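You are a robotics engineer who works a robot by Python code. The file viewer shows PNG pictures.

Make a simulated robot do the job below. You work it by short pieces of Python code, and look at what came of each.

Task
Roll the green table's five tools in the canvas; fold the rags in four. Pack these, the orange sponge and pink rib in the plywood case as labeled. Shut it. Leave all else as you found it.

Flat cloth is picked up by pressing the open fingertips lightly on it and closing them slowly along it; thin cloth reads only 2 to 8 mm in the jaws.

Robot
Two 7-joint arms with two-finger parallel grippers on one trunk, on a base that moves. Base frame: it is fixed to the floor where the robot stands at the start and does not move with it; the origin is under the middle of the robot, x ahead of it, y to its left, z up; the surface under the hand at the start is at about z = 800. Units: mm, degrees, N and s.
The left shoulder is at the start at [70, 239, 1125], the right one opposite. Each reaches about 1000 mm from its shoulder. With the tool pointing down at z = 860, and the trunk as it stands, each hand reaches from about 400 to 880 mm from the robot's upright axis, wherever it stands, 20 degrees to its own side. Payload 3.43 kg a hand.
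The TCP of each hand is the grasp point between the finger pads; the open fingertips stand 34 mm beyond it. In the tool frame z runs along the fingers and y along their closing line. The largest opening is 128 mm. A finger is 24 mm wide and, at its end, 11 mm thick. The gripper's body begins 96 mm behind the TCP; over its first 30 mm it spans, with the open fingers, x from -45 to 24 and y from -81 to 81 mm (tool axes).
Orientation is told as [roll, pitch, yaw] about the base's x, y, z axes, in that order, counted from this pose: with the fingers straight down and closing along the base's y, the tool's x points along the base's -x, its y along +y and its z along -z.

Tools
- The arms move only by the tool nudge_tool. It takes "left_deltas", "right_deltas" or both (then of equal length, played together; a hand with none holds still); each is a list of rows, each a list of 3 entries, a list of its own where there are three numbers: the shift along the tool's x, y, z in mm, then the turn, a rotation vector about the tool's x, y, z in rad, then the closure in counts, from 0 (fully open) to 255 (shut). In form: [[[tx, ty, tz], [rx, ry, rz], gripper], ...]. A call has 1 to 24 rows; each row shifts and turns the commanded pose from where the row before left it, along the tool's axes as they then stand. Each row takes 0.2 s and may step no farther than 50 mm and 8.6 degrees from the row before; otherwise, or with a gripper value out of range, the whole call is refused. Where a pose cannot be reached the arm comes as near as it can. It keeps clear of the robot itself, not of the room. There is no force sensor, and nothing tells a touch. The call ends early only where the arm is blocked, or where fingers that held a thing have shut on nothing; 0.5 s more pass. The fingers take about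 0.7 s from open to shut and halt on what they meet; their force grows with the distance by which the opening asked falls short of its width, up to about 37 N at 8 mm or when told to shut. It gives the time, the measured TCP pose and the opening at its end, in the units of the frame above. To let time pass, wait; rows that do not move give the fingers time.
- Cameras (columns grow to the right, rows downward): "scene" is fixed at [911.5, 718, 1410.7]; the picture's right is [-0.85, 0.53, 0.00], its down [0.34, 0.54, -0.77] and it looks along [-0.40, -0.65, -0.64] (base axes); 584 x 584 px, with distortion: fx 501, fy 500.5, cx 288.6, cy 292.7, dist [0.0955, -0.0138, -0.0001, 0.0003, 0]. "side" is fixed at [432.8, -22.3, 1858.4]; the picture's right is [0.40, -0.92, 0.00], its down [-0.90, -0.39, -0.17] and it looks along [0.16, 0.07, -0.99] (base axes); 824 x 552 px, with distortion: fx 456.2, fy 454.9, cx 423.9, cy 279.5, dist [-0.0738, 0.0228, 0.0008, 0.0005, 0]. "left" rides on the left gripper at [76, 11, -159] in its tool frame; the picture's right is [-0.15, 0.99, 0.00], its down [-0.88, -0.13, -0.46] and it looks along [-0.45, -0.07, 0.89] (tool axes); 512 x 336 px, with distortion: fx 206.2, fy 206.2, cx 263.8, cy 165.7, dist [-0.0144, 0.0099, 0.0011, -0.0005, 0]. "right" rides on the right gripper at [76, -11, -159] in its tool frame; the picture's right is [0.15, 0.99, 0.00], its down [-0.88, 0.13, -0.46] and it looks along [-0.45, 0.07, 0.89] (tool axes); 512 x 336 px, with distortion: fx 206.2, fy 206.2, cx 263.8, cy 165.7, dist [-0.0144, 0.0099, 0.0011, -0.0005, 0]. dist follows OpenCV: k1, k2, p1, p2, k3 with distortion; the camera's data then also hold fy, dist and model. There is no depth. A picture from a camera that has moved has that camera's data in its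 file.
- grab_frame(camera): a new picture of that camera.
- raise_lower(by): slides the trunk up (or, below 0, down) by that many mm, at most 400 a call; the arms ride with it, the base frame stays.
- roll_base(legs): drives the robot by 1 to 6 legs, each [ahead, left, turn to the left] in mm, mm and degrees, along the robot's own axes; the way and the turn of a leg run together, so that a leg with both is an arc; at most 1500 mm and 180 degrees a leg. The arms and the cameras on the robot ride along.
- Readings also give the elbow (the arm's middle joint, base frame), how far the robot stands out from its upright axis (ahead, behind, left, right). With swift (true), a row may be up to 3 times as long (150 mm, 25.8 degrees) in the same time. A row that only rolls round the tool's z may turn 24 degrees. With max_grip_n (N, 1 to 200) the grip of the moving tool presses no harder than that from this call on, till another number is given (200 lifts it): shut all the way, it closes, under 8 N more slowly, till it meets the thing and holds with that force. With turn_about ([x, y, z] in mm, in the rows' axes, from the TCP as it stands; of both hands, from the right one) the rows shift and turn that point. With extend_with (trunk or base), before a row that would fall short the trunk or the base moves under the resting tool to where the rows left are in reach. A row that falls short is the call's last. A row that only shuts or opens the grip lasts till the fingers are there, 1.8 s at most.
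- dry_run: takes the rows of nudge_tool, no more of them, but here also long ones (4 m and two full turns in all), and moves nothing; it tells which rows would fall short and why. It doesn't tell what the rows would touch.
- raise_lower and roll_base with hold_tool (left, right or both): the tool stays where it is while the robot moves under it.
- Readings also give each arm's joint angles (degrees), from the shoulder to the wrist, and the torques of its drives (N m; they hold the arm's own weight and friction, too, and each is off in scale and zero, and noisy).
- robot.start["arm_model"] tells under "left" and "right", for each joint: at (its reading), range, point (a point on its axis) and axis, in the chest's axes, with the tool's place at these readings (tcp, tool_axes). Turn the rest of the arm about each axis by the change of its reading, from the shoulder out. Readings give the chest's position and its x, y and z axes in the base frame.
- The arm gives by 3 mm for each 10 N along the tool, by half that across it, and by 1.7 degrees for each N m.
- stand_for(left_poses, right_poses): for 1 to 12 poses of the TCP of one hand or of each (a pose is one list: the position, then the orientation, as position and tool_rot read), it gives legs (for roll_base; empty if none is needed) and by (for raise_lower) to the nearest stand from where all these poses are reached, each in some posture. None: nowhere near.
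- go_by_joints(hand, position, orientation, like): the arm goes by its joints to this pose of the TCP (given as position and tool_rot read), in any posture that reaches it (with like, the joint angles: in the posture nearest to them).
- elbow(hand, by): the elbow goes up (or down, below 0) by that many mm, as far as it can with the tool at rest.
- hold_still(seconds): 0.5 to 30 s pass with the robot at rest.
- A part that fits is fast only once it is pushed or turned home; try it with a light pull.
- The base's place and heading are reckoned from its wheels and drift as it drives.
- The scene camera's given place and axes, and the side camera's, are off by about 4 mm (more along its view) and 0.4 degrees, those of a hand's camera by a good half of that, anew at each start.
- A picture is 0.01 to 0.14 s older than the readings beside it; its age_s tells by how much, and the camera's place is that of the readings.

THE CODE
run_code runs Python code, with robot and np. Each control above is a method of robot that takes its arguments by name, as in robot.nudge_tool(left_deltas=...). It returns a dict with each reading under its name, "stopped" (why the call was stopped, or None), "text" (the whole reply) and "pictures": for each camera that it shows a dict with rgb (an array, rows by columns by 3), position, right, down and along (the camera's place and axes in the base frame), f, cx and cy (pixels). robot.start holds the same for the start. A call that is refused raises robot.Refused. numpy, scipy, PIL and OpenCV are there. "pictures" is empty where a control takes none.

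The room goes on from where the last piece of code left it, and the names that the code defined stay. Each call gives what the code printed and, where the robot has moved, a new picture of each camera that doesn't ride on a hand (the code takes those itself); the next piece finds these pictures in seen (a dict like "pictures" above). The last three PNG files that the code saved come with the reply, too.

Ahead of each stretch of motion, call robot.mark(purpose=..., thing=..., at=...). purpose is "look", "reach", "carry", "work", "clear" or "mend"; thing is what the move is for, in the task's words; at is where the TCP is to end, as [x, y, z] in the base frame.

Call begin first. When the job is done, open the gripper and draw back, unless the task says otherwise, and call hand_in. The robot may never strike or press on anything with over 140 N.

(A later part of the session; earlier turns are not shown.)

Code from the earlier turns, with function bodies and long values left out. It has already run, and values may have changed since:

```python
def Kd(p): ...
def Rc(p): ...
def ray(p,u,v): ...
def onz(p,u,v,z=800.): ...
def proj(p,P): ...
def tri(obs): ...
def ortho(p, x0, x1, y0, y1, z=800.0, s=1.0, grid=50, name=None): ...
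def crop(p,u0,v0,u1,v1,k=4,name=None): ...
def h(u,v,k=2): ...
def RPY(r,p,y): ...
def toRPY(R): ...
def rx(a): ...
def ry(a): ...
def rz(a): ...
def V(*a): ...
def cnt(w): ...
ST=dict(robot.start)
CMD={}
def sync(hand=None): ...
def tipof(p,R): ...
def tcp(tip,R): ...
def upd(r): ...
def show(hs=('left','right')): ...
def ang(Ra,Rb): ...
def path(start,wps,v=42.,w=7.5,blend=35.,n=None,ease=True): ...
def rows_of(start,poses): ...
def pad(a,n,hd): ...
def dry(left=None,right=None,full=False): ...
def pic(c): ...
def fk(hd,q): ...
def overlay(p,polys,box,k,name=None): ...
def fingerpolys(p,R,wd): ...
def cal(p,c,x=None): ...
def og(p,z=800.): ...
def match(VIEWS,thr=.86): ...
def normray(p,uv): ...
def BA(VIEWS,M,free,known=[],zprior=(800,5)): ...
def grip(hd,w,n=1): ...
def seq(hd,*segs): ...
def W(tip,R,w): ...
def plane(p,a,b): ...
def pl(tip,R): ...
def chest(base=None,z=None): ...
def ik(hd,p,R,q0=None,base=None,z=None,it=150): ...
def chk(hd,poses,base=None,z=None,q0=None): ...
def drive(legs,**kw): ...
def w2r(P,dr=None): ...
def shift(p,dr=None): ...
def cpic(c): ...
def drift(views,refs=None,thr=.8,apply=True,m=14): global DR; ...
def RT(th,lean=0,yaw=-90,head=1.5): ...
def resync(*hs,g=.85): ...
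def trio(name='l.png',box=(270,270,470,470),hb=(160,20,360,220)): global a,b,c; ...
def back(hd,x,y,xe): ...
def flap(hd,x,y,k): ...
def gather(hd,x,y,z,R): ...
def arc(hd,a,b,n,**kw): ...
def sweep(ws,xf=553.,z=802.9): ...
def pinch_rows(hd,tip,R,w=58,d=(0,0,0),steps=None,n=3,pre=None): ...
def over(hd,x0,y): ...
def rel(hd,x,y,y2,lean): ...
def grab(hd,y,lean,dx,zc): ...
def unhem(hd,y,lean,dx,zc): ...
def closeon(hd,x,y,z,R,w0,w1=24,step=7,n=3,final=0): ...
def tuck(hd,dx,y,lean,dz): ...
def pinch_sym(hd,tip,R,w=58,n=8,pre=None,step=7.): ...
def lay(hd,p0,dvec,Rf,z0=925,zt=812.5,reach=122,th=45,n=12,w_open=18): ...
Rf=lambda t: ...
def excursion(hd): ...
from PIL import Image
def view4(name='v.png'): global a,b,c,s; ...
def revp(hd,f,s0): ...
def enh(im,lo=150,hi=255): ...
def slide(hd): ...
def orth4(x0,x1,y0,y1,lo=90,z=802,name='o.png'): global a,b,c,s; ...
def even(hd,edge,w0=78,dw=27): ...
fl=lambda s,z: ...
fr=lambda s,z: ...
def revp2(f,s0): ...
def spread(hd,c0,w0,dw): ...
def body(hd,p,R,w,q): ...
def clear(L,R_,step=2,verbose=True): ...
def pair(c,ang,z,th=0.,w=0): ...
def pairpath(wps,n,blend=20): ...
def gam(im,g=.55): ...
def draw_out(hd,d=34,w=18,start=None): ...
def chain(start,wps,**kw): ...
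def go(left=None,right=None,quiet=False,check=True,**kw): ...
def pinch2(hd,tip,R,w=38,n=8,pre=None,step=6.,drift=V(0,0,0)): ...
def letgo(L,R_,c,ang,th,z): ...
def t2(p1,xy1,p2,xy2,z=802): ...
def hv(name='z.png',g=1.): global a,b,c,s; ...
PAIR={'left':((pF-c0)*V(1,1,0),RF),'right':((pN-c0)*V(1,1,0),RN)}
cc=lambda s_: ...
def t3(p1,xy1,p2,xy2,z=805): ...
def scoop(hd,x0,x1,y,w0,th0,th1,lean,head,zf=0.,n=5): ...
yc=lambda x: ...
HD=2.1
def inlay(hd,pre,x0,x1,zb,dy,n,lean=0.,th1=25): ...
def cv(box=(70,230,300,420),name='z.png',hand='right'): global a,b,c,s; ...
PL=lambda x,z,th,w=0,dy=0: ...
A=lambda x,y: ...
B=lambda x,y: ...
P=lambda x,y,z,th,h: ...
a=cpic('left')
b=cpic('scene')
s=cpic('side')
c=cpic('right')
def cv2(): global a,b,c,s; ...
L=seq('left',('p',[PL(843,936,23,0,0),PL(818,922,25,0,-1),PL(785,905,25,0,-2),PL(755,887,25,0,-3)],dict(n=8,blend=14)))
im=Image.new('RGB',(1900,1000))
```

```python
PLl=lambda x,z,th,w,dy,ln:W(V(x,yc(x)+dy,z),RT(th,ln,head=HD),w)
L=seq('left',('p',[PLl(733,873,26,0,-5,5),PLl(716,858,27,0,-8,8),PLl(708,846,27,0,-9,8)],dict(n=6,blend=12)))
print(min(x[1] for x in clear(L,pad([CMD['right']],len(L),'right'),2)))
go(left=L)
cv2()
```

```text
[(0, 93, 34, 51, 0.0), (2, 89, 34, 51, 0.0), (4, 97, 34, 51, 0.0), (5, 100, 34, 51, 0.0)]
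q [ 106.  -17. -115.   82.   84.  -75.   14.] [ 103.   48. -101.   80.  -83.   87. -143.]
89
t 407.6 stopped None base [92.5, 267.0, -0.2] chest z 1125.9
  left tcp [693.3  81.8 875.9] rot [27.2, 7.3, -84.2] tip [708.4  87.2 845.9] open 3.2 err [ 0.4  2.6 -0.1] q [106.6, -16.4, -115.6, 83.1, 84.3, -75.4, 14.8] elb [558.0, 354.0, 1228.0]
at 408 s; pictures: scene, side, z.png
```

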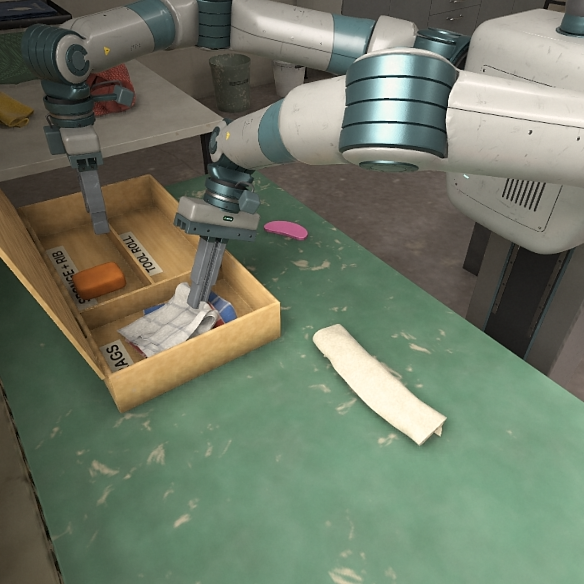

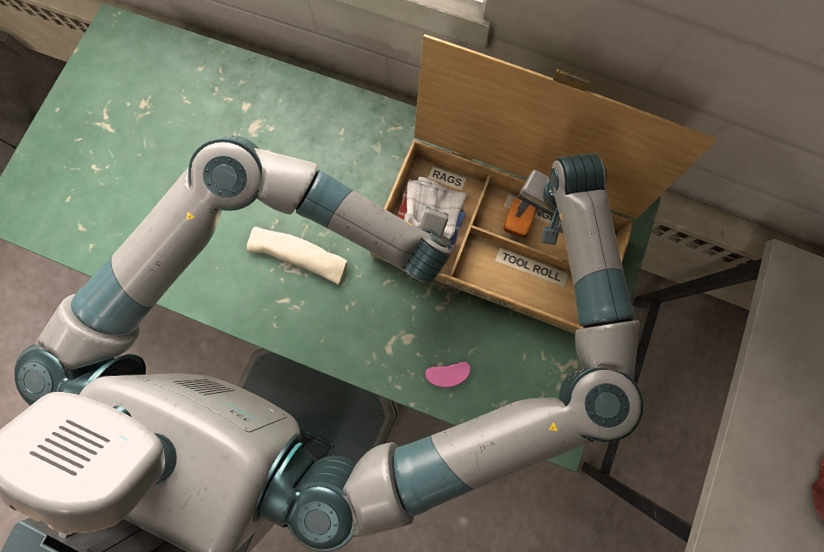

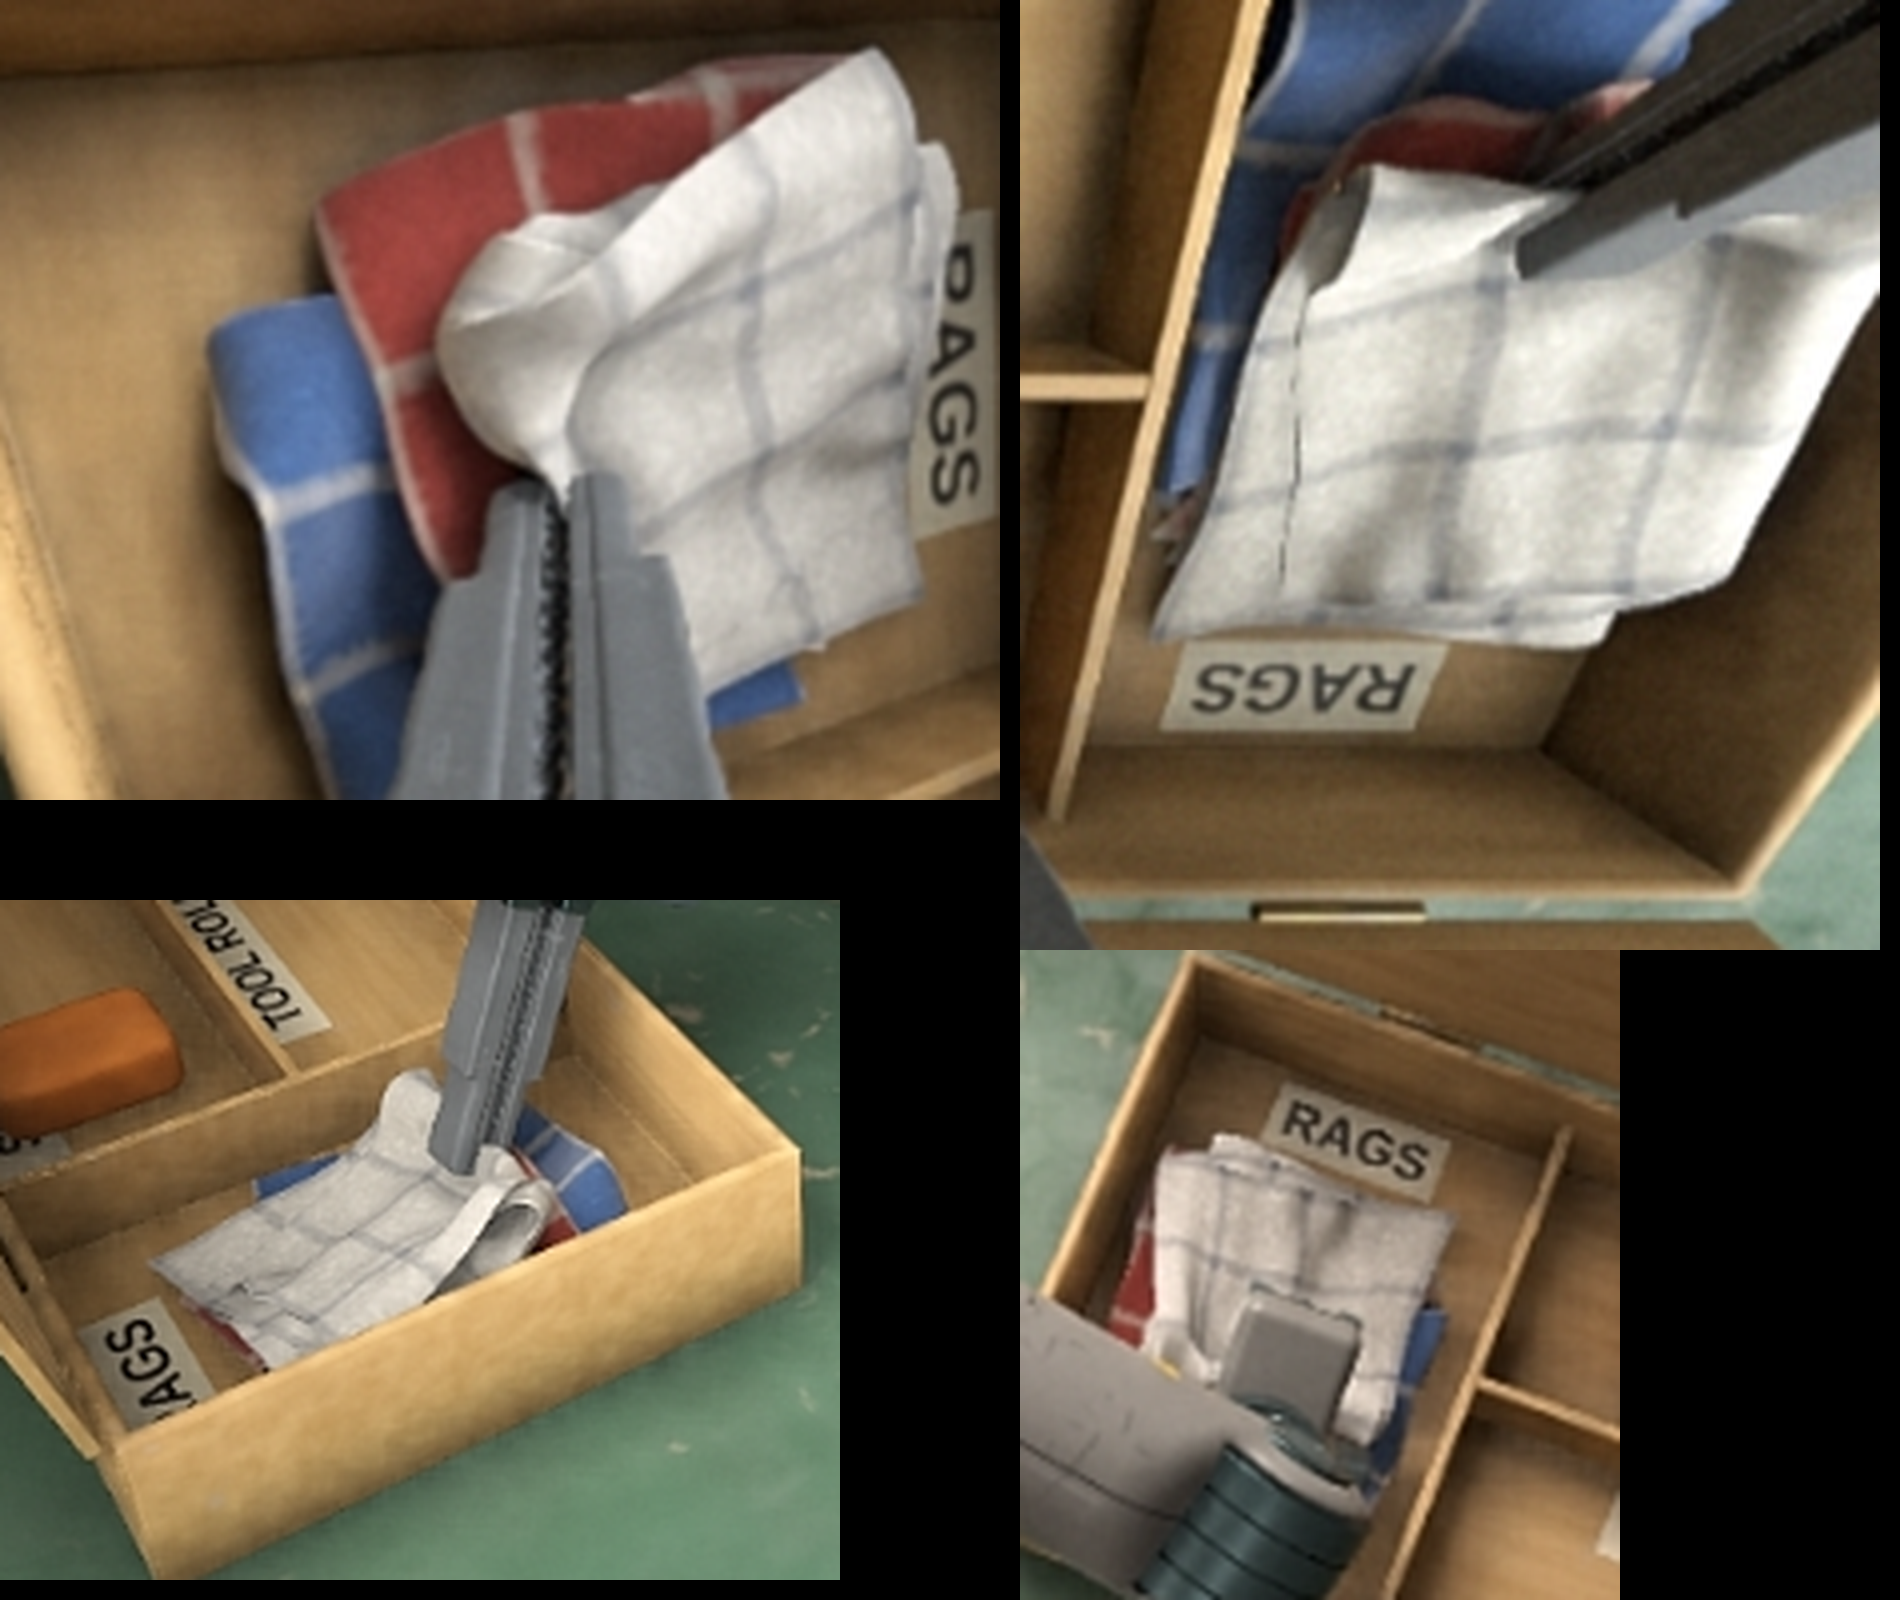

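```python
robot.mark(purpose='clear',thing='white rag',at=[668,84,930])
L=[PLl(707,845,27,0,-9,8),PLl(706,846,27,15,-9,8),PLl(704.5,849,27,16,-9,8),PLl(699,860,27,16,-10,7),PLl(690,880,25,16,-10,5),PLl(682,900,23,18,-8,3)]
go(left=L)
cv2()
```

```text
t 409.9 stopped None base [92.5, 267.0, -0.2] chest z 1126.0
  left tcp [669.2  84.3 930.7] rot [23.1, 2.7, -86.7] tip [682.4  86.5 899.5] open 18.2 err [ 0.4  2.  -0.6] q [110.8, -11.2, -109.3, 89.5, 88.5, -74.8, 13.4] elb [559.0, 390.0, 1264.0]
at 410 s; pictures: scene, side, z.png
```

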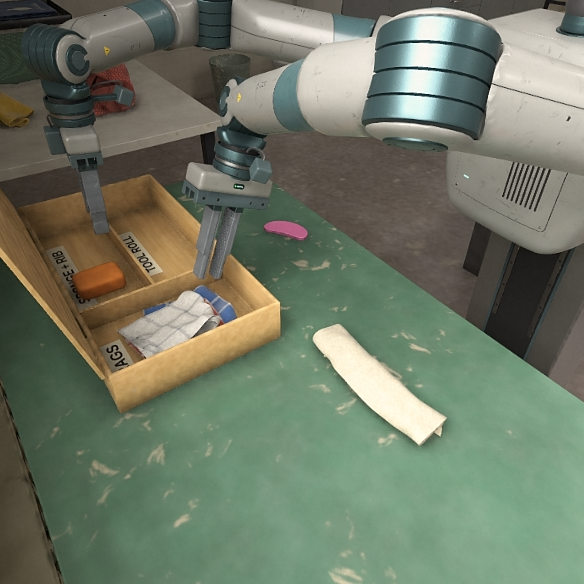

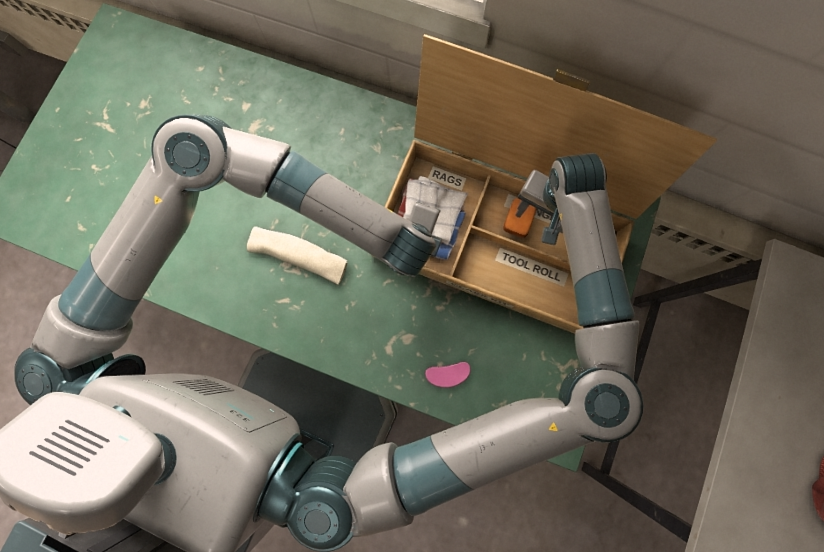

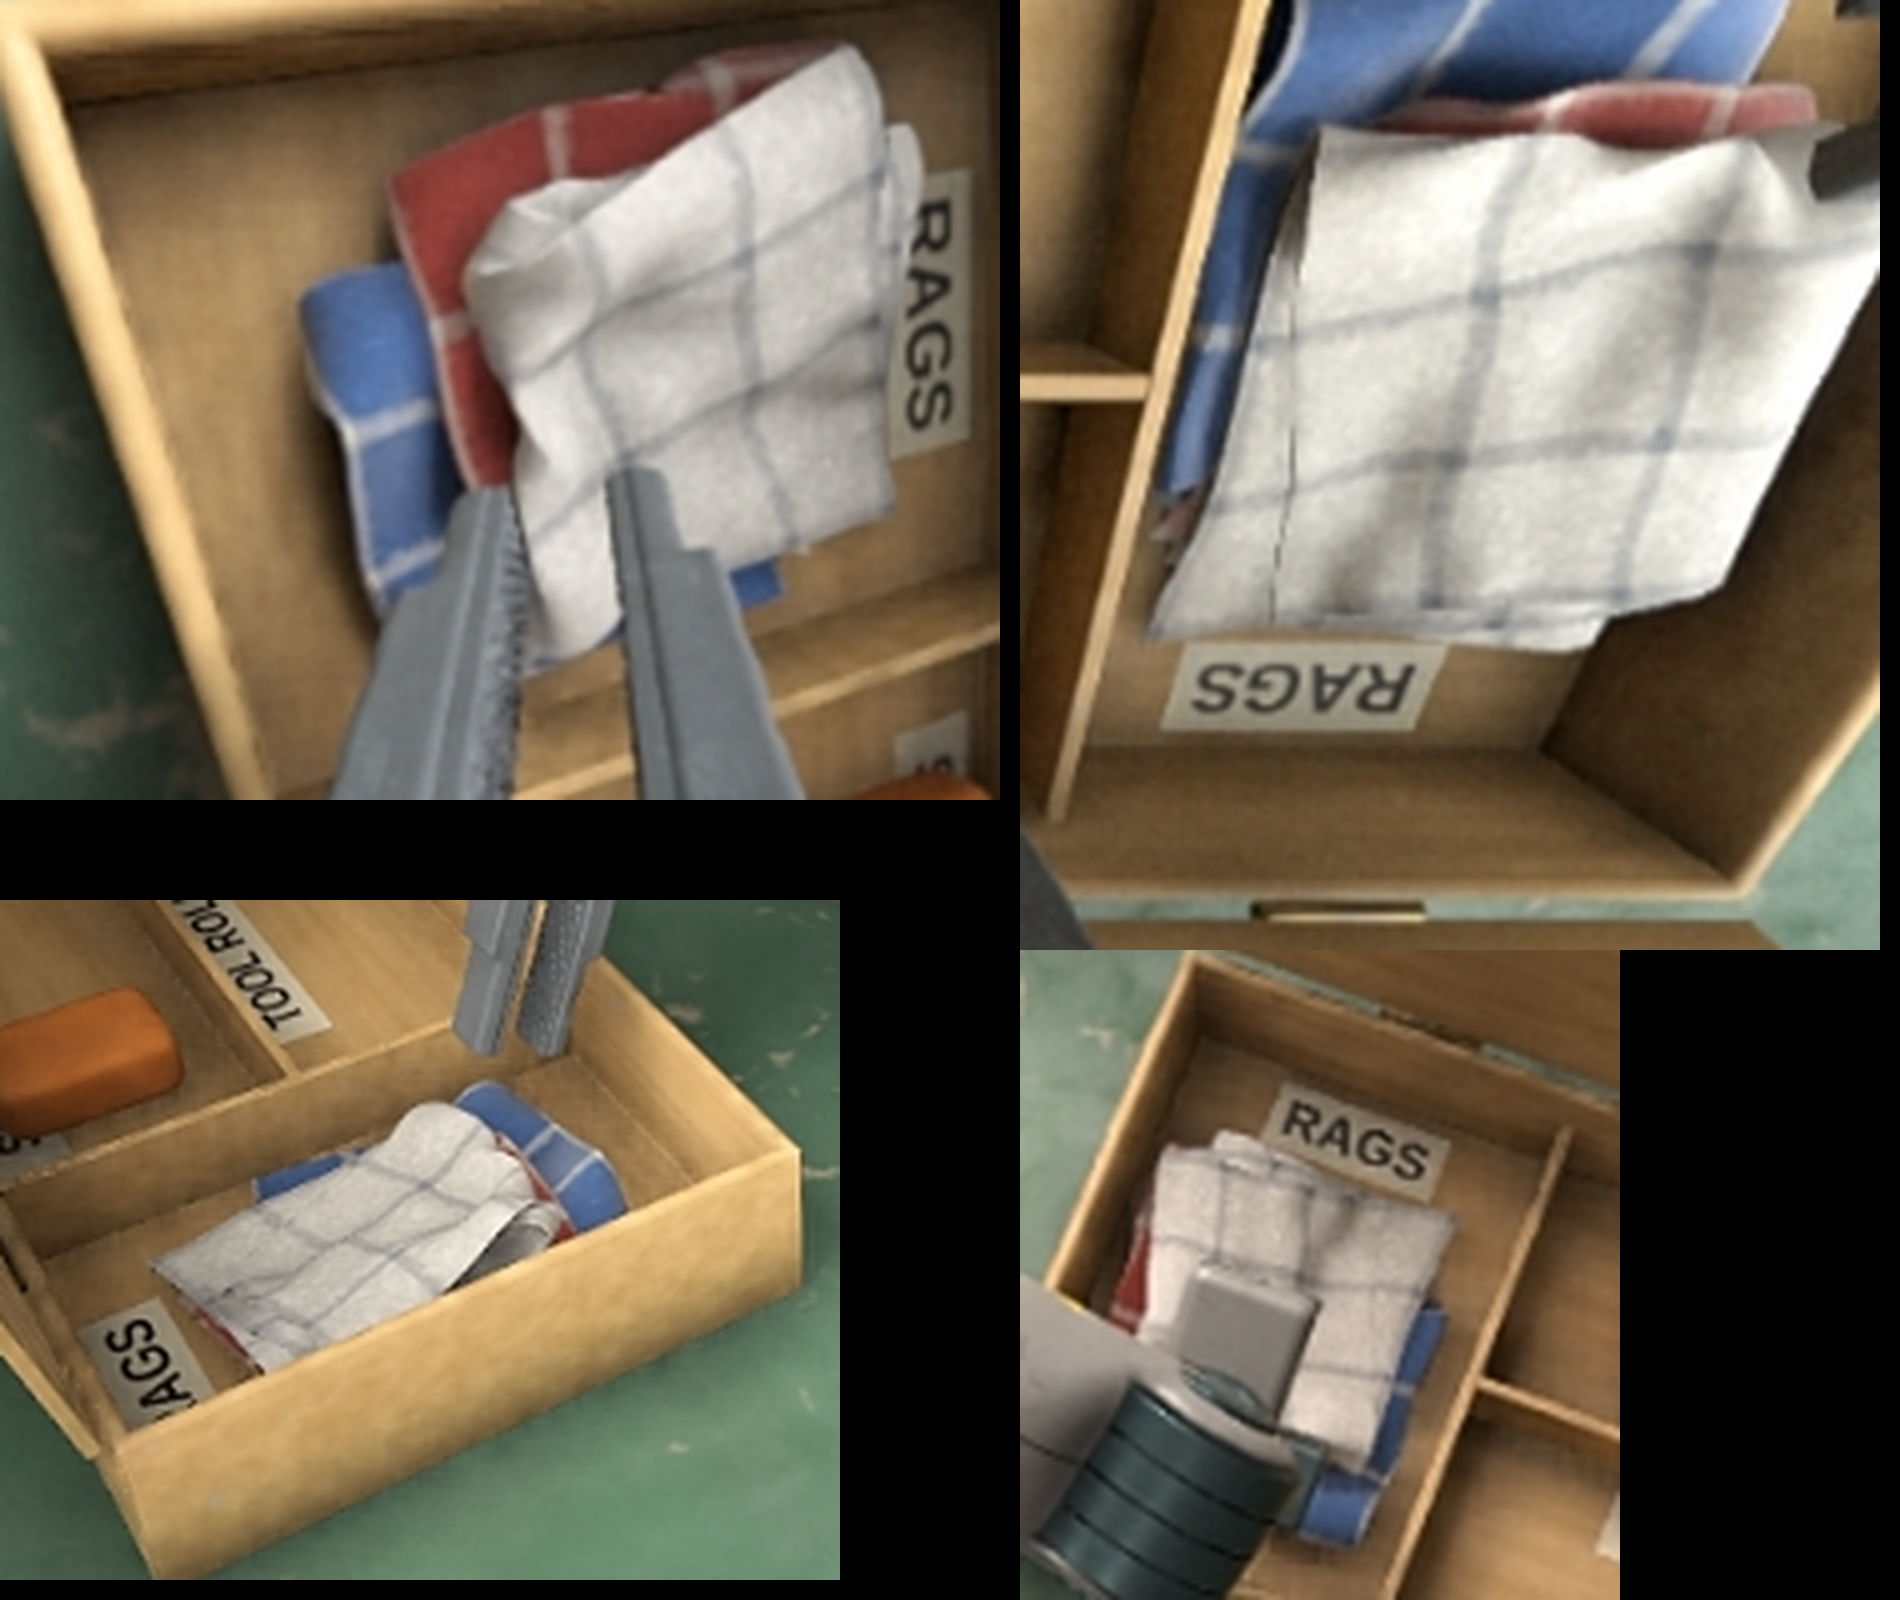

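```python
A=lambda x,y:(a,150+x/5,40+y/5)
C=lambda x,y:(c,340+(x-1020)/5,20+y/5)
B=lambda x,y:(b,80+x/4,240+(y-900)/4)
S=lambda x,y:(s,380+(x-1020)/5,140+(y-950)/5)
for nm,o in [('far -y corner',[A(893,510),C(1148,637),B(150,1263),S(1457,1213)]),
             ('far +y corner',[A(855,48),C(1722,587),S(1165,1152)]),
             ('knot1 (near,-y)',[A(620,455),C(1485,295),B(433,1183)]),
             ('knot2 (near,+y)',[A(597,310),C(1708,250),B(468,1218)]),
             ('knot3 (far,-y)',[A(752,392),C(1455,462),B(345,1238)]),
             ('knot4 (far,+y)',[A(745,258),C(1668,437),B(378,1275)]),
             ('crease -y end',[A(550,660),C(1322,130)]),
             ('crease +y end',[A(512,203),B(560,1212)]),
             ('red crease +y',[A(392,183),C(1812,95)])]:
    print(nm,tri(o))
orth4(610,890,-40,240,0,840)
```

```text
Traceback (most recent call last):
  File "code135", line 14, in <module>
    print(nm,tri(o))
             ~~~^^^
  File "code2", line 26, in tri
    r=ray(p,u,v); o=np.array(p['position'],float); M=np.eye(3)-np.outer(r,r); A+=M; b+=M@o; L.append((M,o))
  File "code2", line 10, in ray
    x=cv2.undistortPointsIter(np.array([[[u,v]]],float),K,d,None,None,(3,50,1e-9))[0,0]
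      ^^^^^^^^^^^^^^^^^^^^^^^
AttributeError: 'function' object has no attribute 'undistortPointsIter'
at 410 s; pictures: none, as the robot has not moved
```

```python
casev=cv2
import cv2
for nm,o in [('far -y corner',[A(893,510),C(1148,637),B(150,1263),S(1457,1213)]),
             ('far +y corner',[A(855,48),C(1722,587),S(1165,1152)]),
             ('knot1 (near,-y)',[A(620,455),C(1485,295),B(433,1183)]),
             ('knot2 (near,+y)',[A(597,310),C(1708,250),B(468,1218)]),
             ('knot3 (far,-y)',[A(752,392),C(1455,462),B(345,1238)]),
             ('knot4 (far,+y)',[A(745,258),C(1668,437),B(378,1275)]),
             ('crease -y end',[A(550,660),C(1322,130)]),
             ('crease +y end',[A(512,203),B(560,1212)]),
             ('red crease +y',[A(392,183),C(1812,95)])]:
    print(nm,tri(o))
orth4(610,890,-40,240,0,840)
```

```text
far -y corner (array([834.7,  37.4, 811.9]), [0.6, 0.7, 1.4, 1.0])
far +y corner (array([795.6, 173.1, 847.1]), [1.1, 2.2, 1.7])
knot1 (near,-y) (array([724.6,  82.7, 837.1]), [0.5, 2.5, 2.9])
knot2 (near,+y) (array([718. , 121.7, 846.7]), [0.5, 3.8, 3.4])
knot3 (far,-y) (array([767.2,  93.1, 836.3]), [1.0, 1.8, 2.1])
knot4 (far,+y) (array([760.8, 131.8, 847.7]), [3.3, 4.8, 4.6])
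crease -y end (array([695.6,  28.4, 836.7]), [2.4, 2.4])
crease +y end (array([694.2, 149.4, 859. ]), [1.9, 1.9])
red crease +y (array([680.8, 156.1, 816.9]), [0.4, 0.4])
at 410 s; pictures: o.png
```

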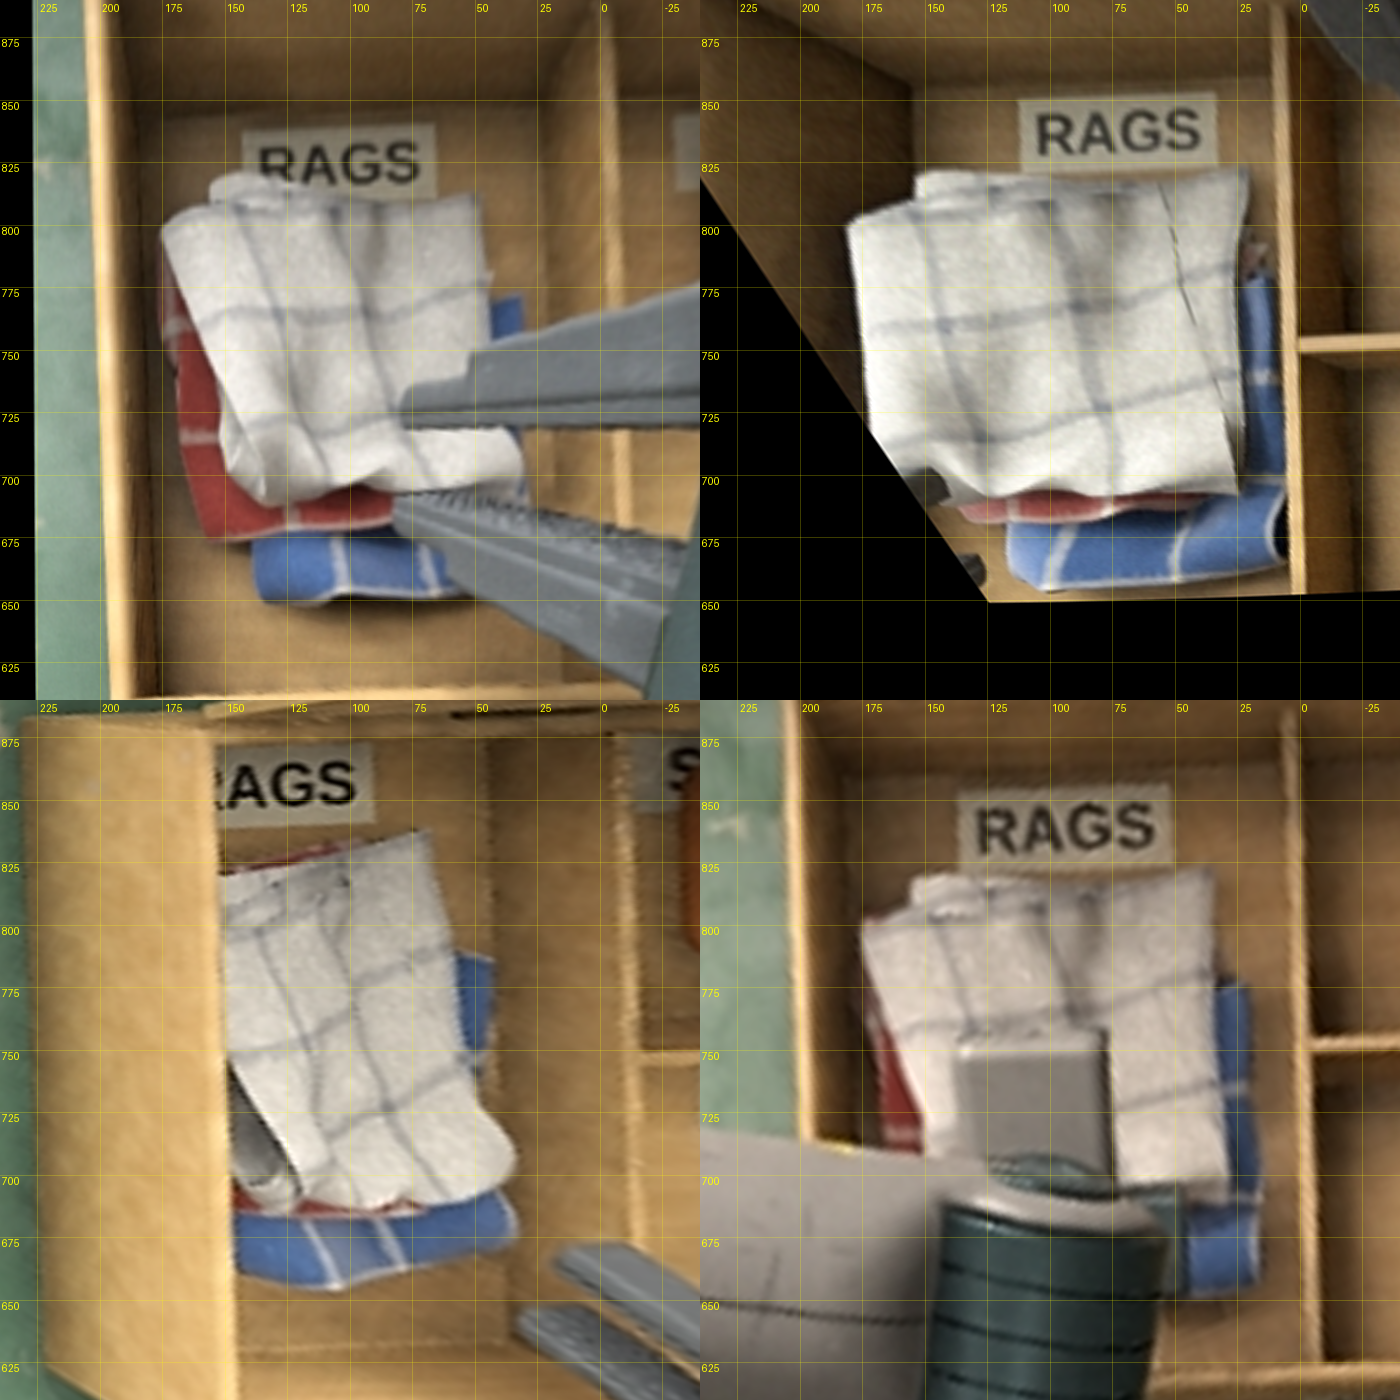

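```python
print(PAIR)
im=Image.new('RGB',(1800,1000))
o1=ortho(b,470,640,200,500,815,3,25); o2=ortho(s,470,640,200,500,815,3,25)
o1=o1 if isinstance(o1,Image.Image) else Image.fromarray(o1); o2=o2 if isinstance(o2,Image.Image) else Image.fromarray(o2)
im.paste(o1,(0,0)); im.paste(o2,(900,0)); im.paste(crop(b,300,310,460,460,3),(0,520)); im.paste(crop(s,235,215,360,295,6),(900,520)); im.save('z.png')
for z in (750,800): print('grey corner',onz(s,770,241,z),onz(s,690,545,z))
print('green near right corner',onz(s,582,470,800))
print({k:v for k,v in ST.items() if 'stand' in k or 'out' in k})
```

```text
{'left': (array([43.95, -0.75,  0.  ]), array([[ 9.61115291e-01, -1.74524064e-02, -2.75595375e-01],
       [-1.67763298e-02, -9.99847695e-01,  4.81053516e-03],
       [-2.75637356e-01, -3.37558406e-17, -9.61261696e-01]])), 'right': (array([-43.95,   0.75,   0.  ]), array([[ 9.70147946e-01, -1.74524064e-02,  2.41885050e-01],
       [-1.69339954e-02, -9.99847695e-01, -4.22211925e-03],
       [ 2.41921896e-01,  2.96268875e-17, -9.70295726e-01]]))}
grey corner [1060.63492774 -734.92731357  750.        ] [ 276.6555146  -765.81139013  750.        ]
grey corner [1031.99119003 -702.76546857  800.        ] [ 283.38771064 -732.25594598  800.        ]
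green near right corner [ 341.44519434 -448.31785122  800.        ]
{'stands out': [740.0, 300.0, 310.0, 620.0], "left joints allow a turn about the tool's z of": [180.0, -160.0], "right joints allow a turn about the tool's z of": [320.0, -20.0], 'right hand out of reach, approached as far as the arm can': 'row 4 (row 4: joint 4 at its end (1 is at the shoulder); short by 13.0 mm and 1.0 degrees)'}
at 410 s; pictures: z.png
```

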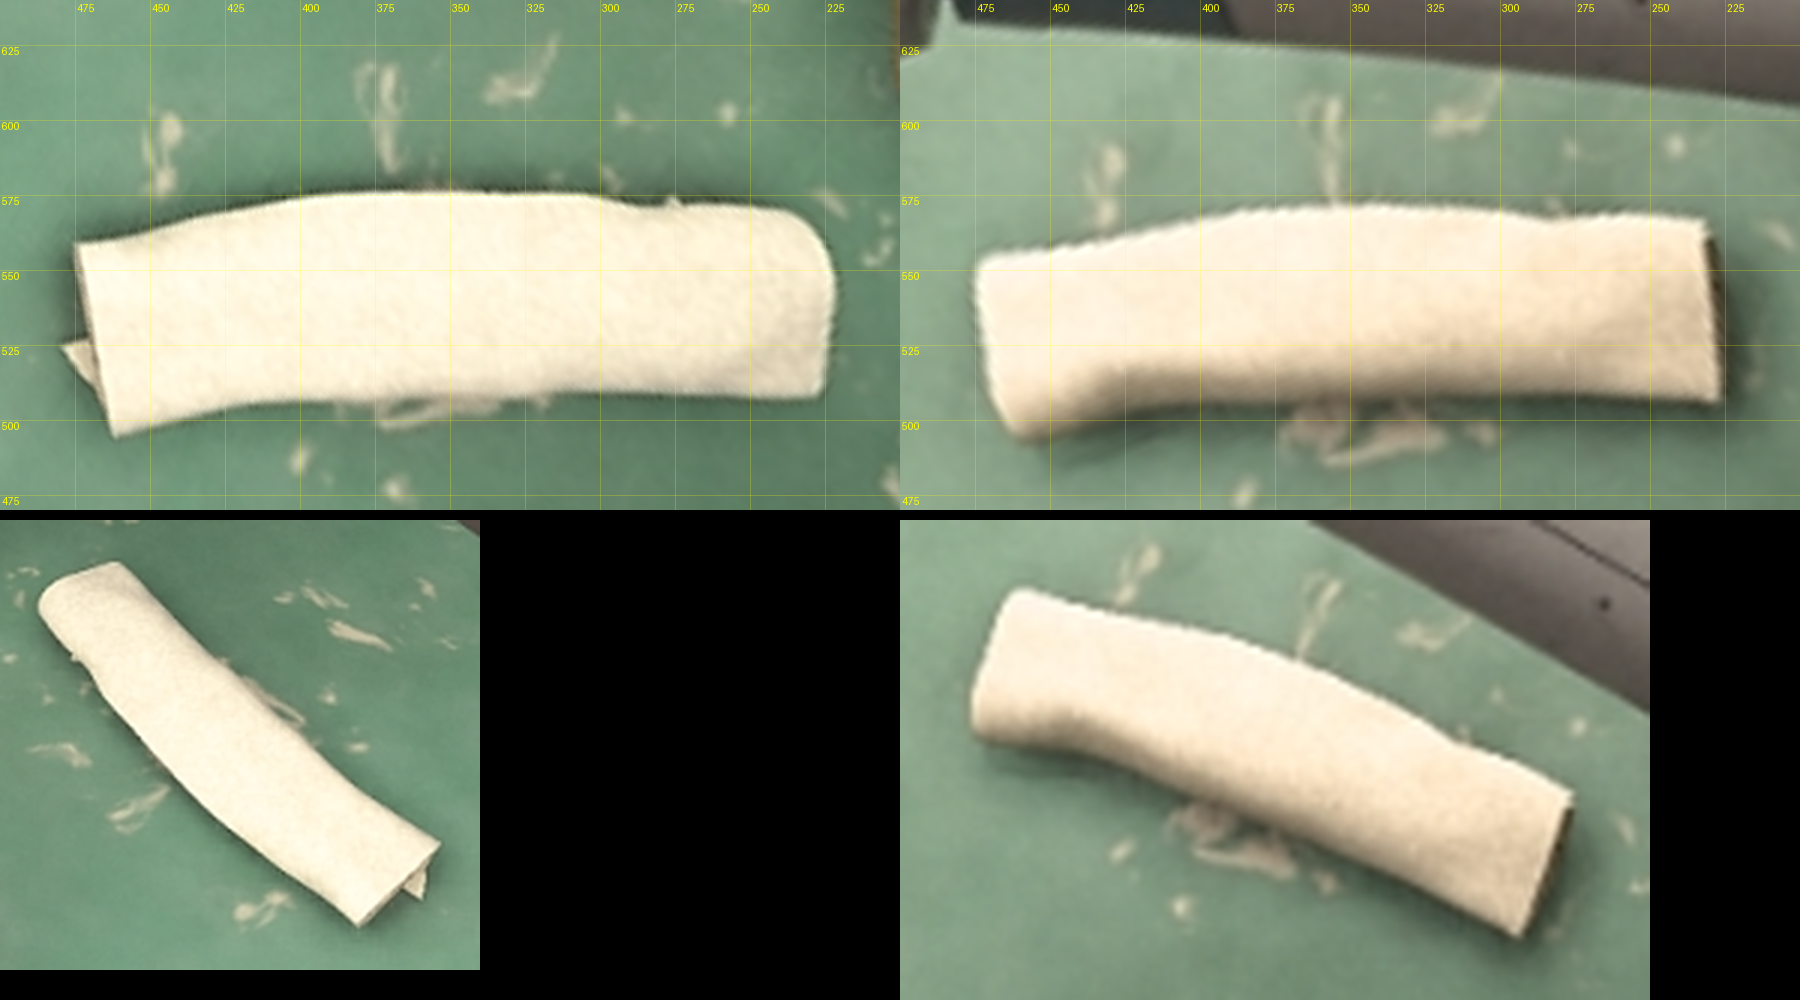

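```python
robot.mark(purpose='reach',thing='canvas roll',at=[541,350,896])
RL=RT(0,-10,head=0.5); RR=RT(0,15,head=0.5)
L=seq('left',('p',[W(V(660,140,925),RT(18,0,head=HD),30),W(V(580,340,915),RT(5,-7,head=1),70),W(V(540,398,885),RL,84),W(V(540,398,858),RL,84)],dict(n=14,blend=40)))
Rr=seq('right',('p',[W(V(745,-70,945),RT(2,2,yaw=-22,head=0),74),W(V(610,190,935),RT(2,11,yaw=-76,head=.5),80),W(V(541,300,890),RR,84),W(V(541,300,858),RR,84)],dict(n=18,blend=40)))
out=clear(L,Rr,1)
print(min(o[1] for o in out))
```

```text
[(0, 110, 33, 51, 0.0), (1, 115, 33, 51, 0.0), (2, 121, 33, 51, 0.0), (3, 128, 33, 51, 0.0), (4, 134, 33, 51, 0.0), (5, 139, 12, 53, 0.0), (6, 138, 12, 53, 0.0), (7, 138, 12, 53, 0.0), (8, 138, 12, 53, 0.0), (9, 137, 12, 53, 0.0), (10, 136, 12, 53, 0.0), (11, 134, 12, 53, 0.0), (12, 111, 12, 53, 0.0), (13, 84, 12, 53, 0.0), (14, 58, 12, 53, 0.0), (15, 37, 12, 53, 0.0), (16, 39, 14, 53, 0.0), (17, 37, 13, 53, 0.0), (17, 37, 13, 53, 0.0)]
q [ 108.   42. -113.  133.   93.  -63.   -2.] [ 102.   20. -104.  123.  -90.   61.   12.]
37
at 410 s; pictures: none, as the robot has not moved
```

```python
L=seq('left',('p',[W(V(660,140,925),RT(18,0,head=HD),30),W(V(580,340,915),RT(5,-7,head=1),70),W(V(540,398,885),RL,84),W(V(540,398,858),RL,84)],dict(n=17,blend=40)))
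out=clear(L,Rr,1,False); print(min(o[1] for o in out))
go(left=L,right=Rr,max_grip_n=200)
a=cpic('left'); b=cpic('scene'); c=cpic('right'); s=cpic('side')
orth4(440,660,200,500,0,815)
im=Image.new('RGB',(1600,1100)); im.paste(crop(a,0,0,512,336,1.55),(0,0)); im.paste(crop(c,0,0,512,336,1.55),(800,0)); im.paste(crop(s,380,140,500,270,4),(0,540)); im.save('z.png')
```

```text
37
t 414.8 stopped None base [92.5, 267.0, -0.2] chest z 1126.0
  left tcp [540.3 405.  890.6] rot [-0.2, -10.0, -89.5] tip [540.2 399.1 857.1] open 84.2 err [ 0.4  1.1 -0.9] q [105.7, 42.8, -109.7, 133.3, 92.6, -65.7, -1.2] elb [495.0, 771.0, 1207.0]
  right tcp [540.6 290.4 892. ] rot [0.1, 15.1, -89.2] tip [540.5 299.3 859.2] open 83.9 err [-0.5 -0.8  1.2] q [102.2, 20.6, -104.5, 124.5, -89.6, 60.5, 12.2] elb [571.0, -97.0, 1206.0]
Traceback (most recent call last):
  File "code139", line 6, in <module>
    im=Image.new('RGB',(1600,1100)); im.paste(crop(a,0,0,512,336,1.55),(0,0)); im.paste(crop(c,0,0,512,336,1.55),(800,0)); im.paste(crop(s,380,140,500,270,4),(0,540)); im.save('z.png')
                                              ~~~~^^^^^^^^^^^^^^^^^^^^
  File "code2", line 45, in crop
    im=Image.fromarray(p['rgb'][v0:v1,u0:u1]).resize(((u1-u0)*k,(v1-v0)*k),Image.LANCZOS)
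TypeError: 'float' object cannot be interpreted as an integer
at 415 s; pictures: scene, side, o.png
```

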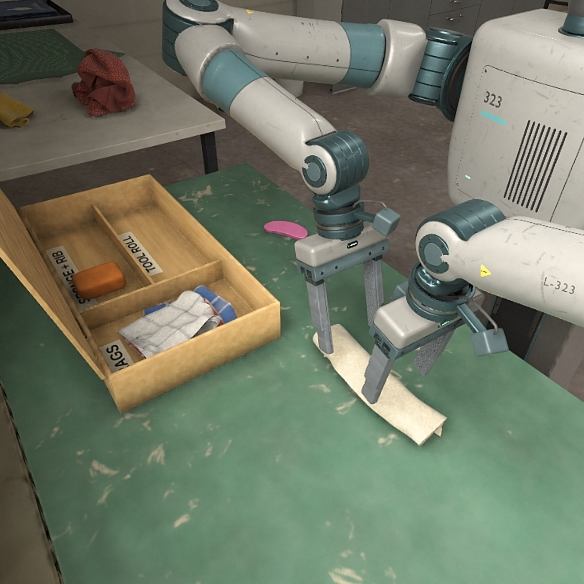

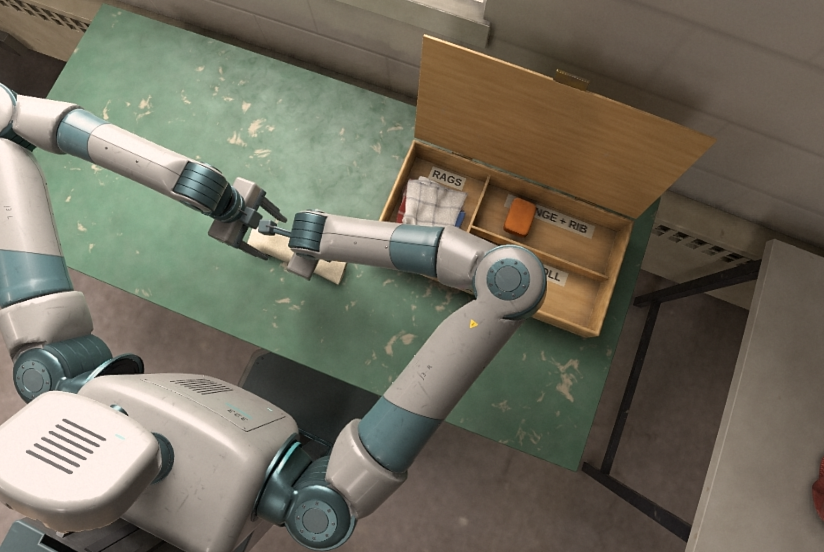

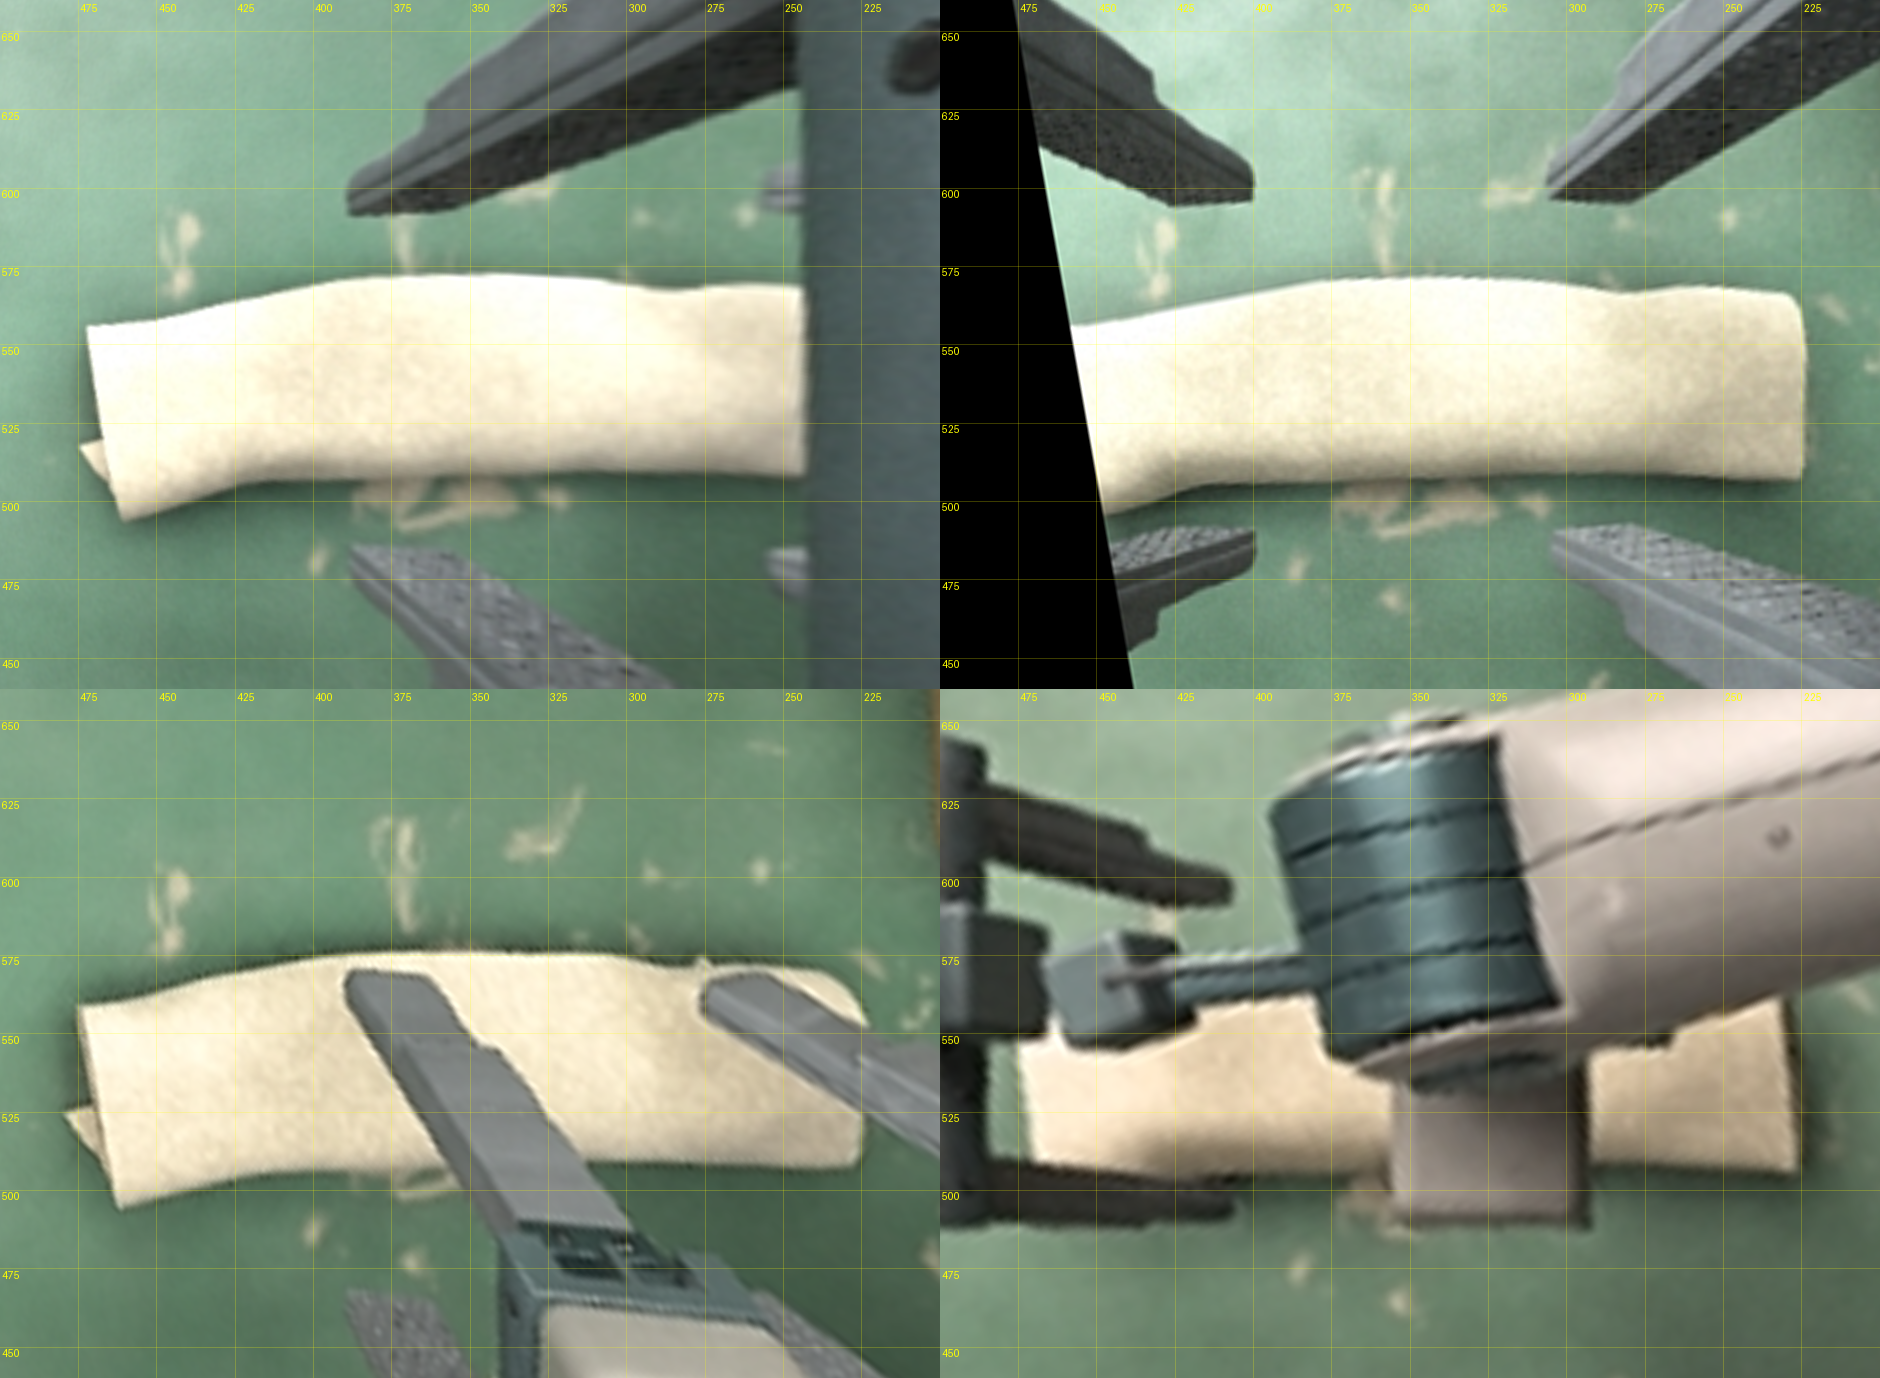

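```python
robot.mark(purpose='reach',thing='canvas roll',at=[539,350,839])
RL=RT(0,-10,head=1); RR=RT(0,15,head=1)
L=seq('left',('p',[W(V(537.5,397,825),RL,82),W(V(537.5,397,805),RL,78)],dict(n=4,blend=8)),('g',32,6))
Rr=seq('right',('p',[W(V(539.5,301,825),RR,82),W(V(539.5,301,805),RR,78)],dict(n=4,blend=8)),('g',32,6))
go(left=L,right=Rr,quiet=True)
L=seq('left',('g',0,1)); Rr=seq('right',('g',0,1))
go(left=L,right=Rr,max_grip_n=13)
a=cpic('left'); b=cpic('scene'); c=cpic('right'); s=cpic('side')
im=Image.new('RGB',(1900,1500)); im.paste(crop(a,110,0,420,230,3),(0,0)); im.paste(crop(c,110,0,420,230,3),(950,0)); im.paste(crop(b,290,300,470,470,4),(0,720)); im.save('z.png')
```

```text
t 425.1 stopped None base [92.5, 267.0, -0.2] chest z 1125.4
  left tcp [537.5 404.7 838.4] rot [0.3, -10.0, -88.9] tip [537.8 398.8 804.9] open 25.6 err [ 0.1  1.8 -0.1] q [100.6, 41.8, -113.4, 133.6, 83.4, -62.9, 2.7] elb [505.0, 766.0, 1176.1]
  right tcp [539.4 291.5 839.5] rot [-0.2, 15.2, -89.0] tip [539.1 300.4 806.7] open 25.2 err [-0.3 -0.7  1.7] q [97.5, 19.7, -108.3, 123.7, -96.7, 58.2, 13.8] elb [578.0, -91.0, 1169.0]
at 426 s; pictures: scene, side, z.png
```

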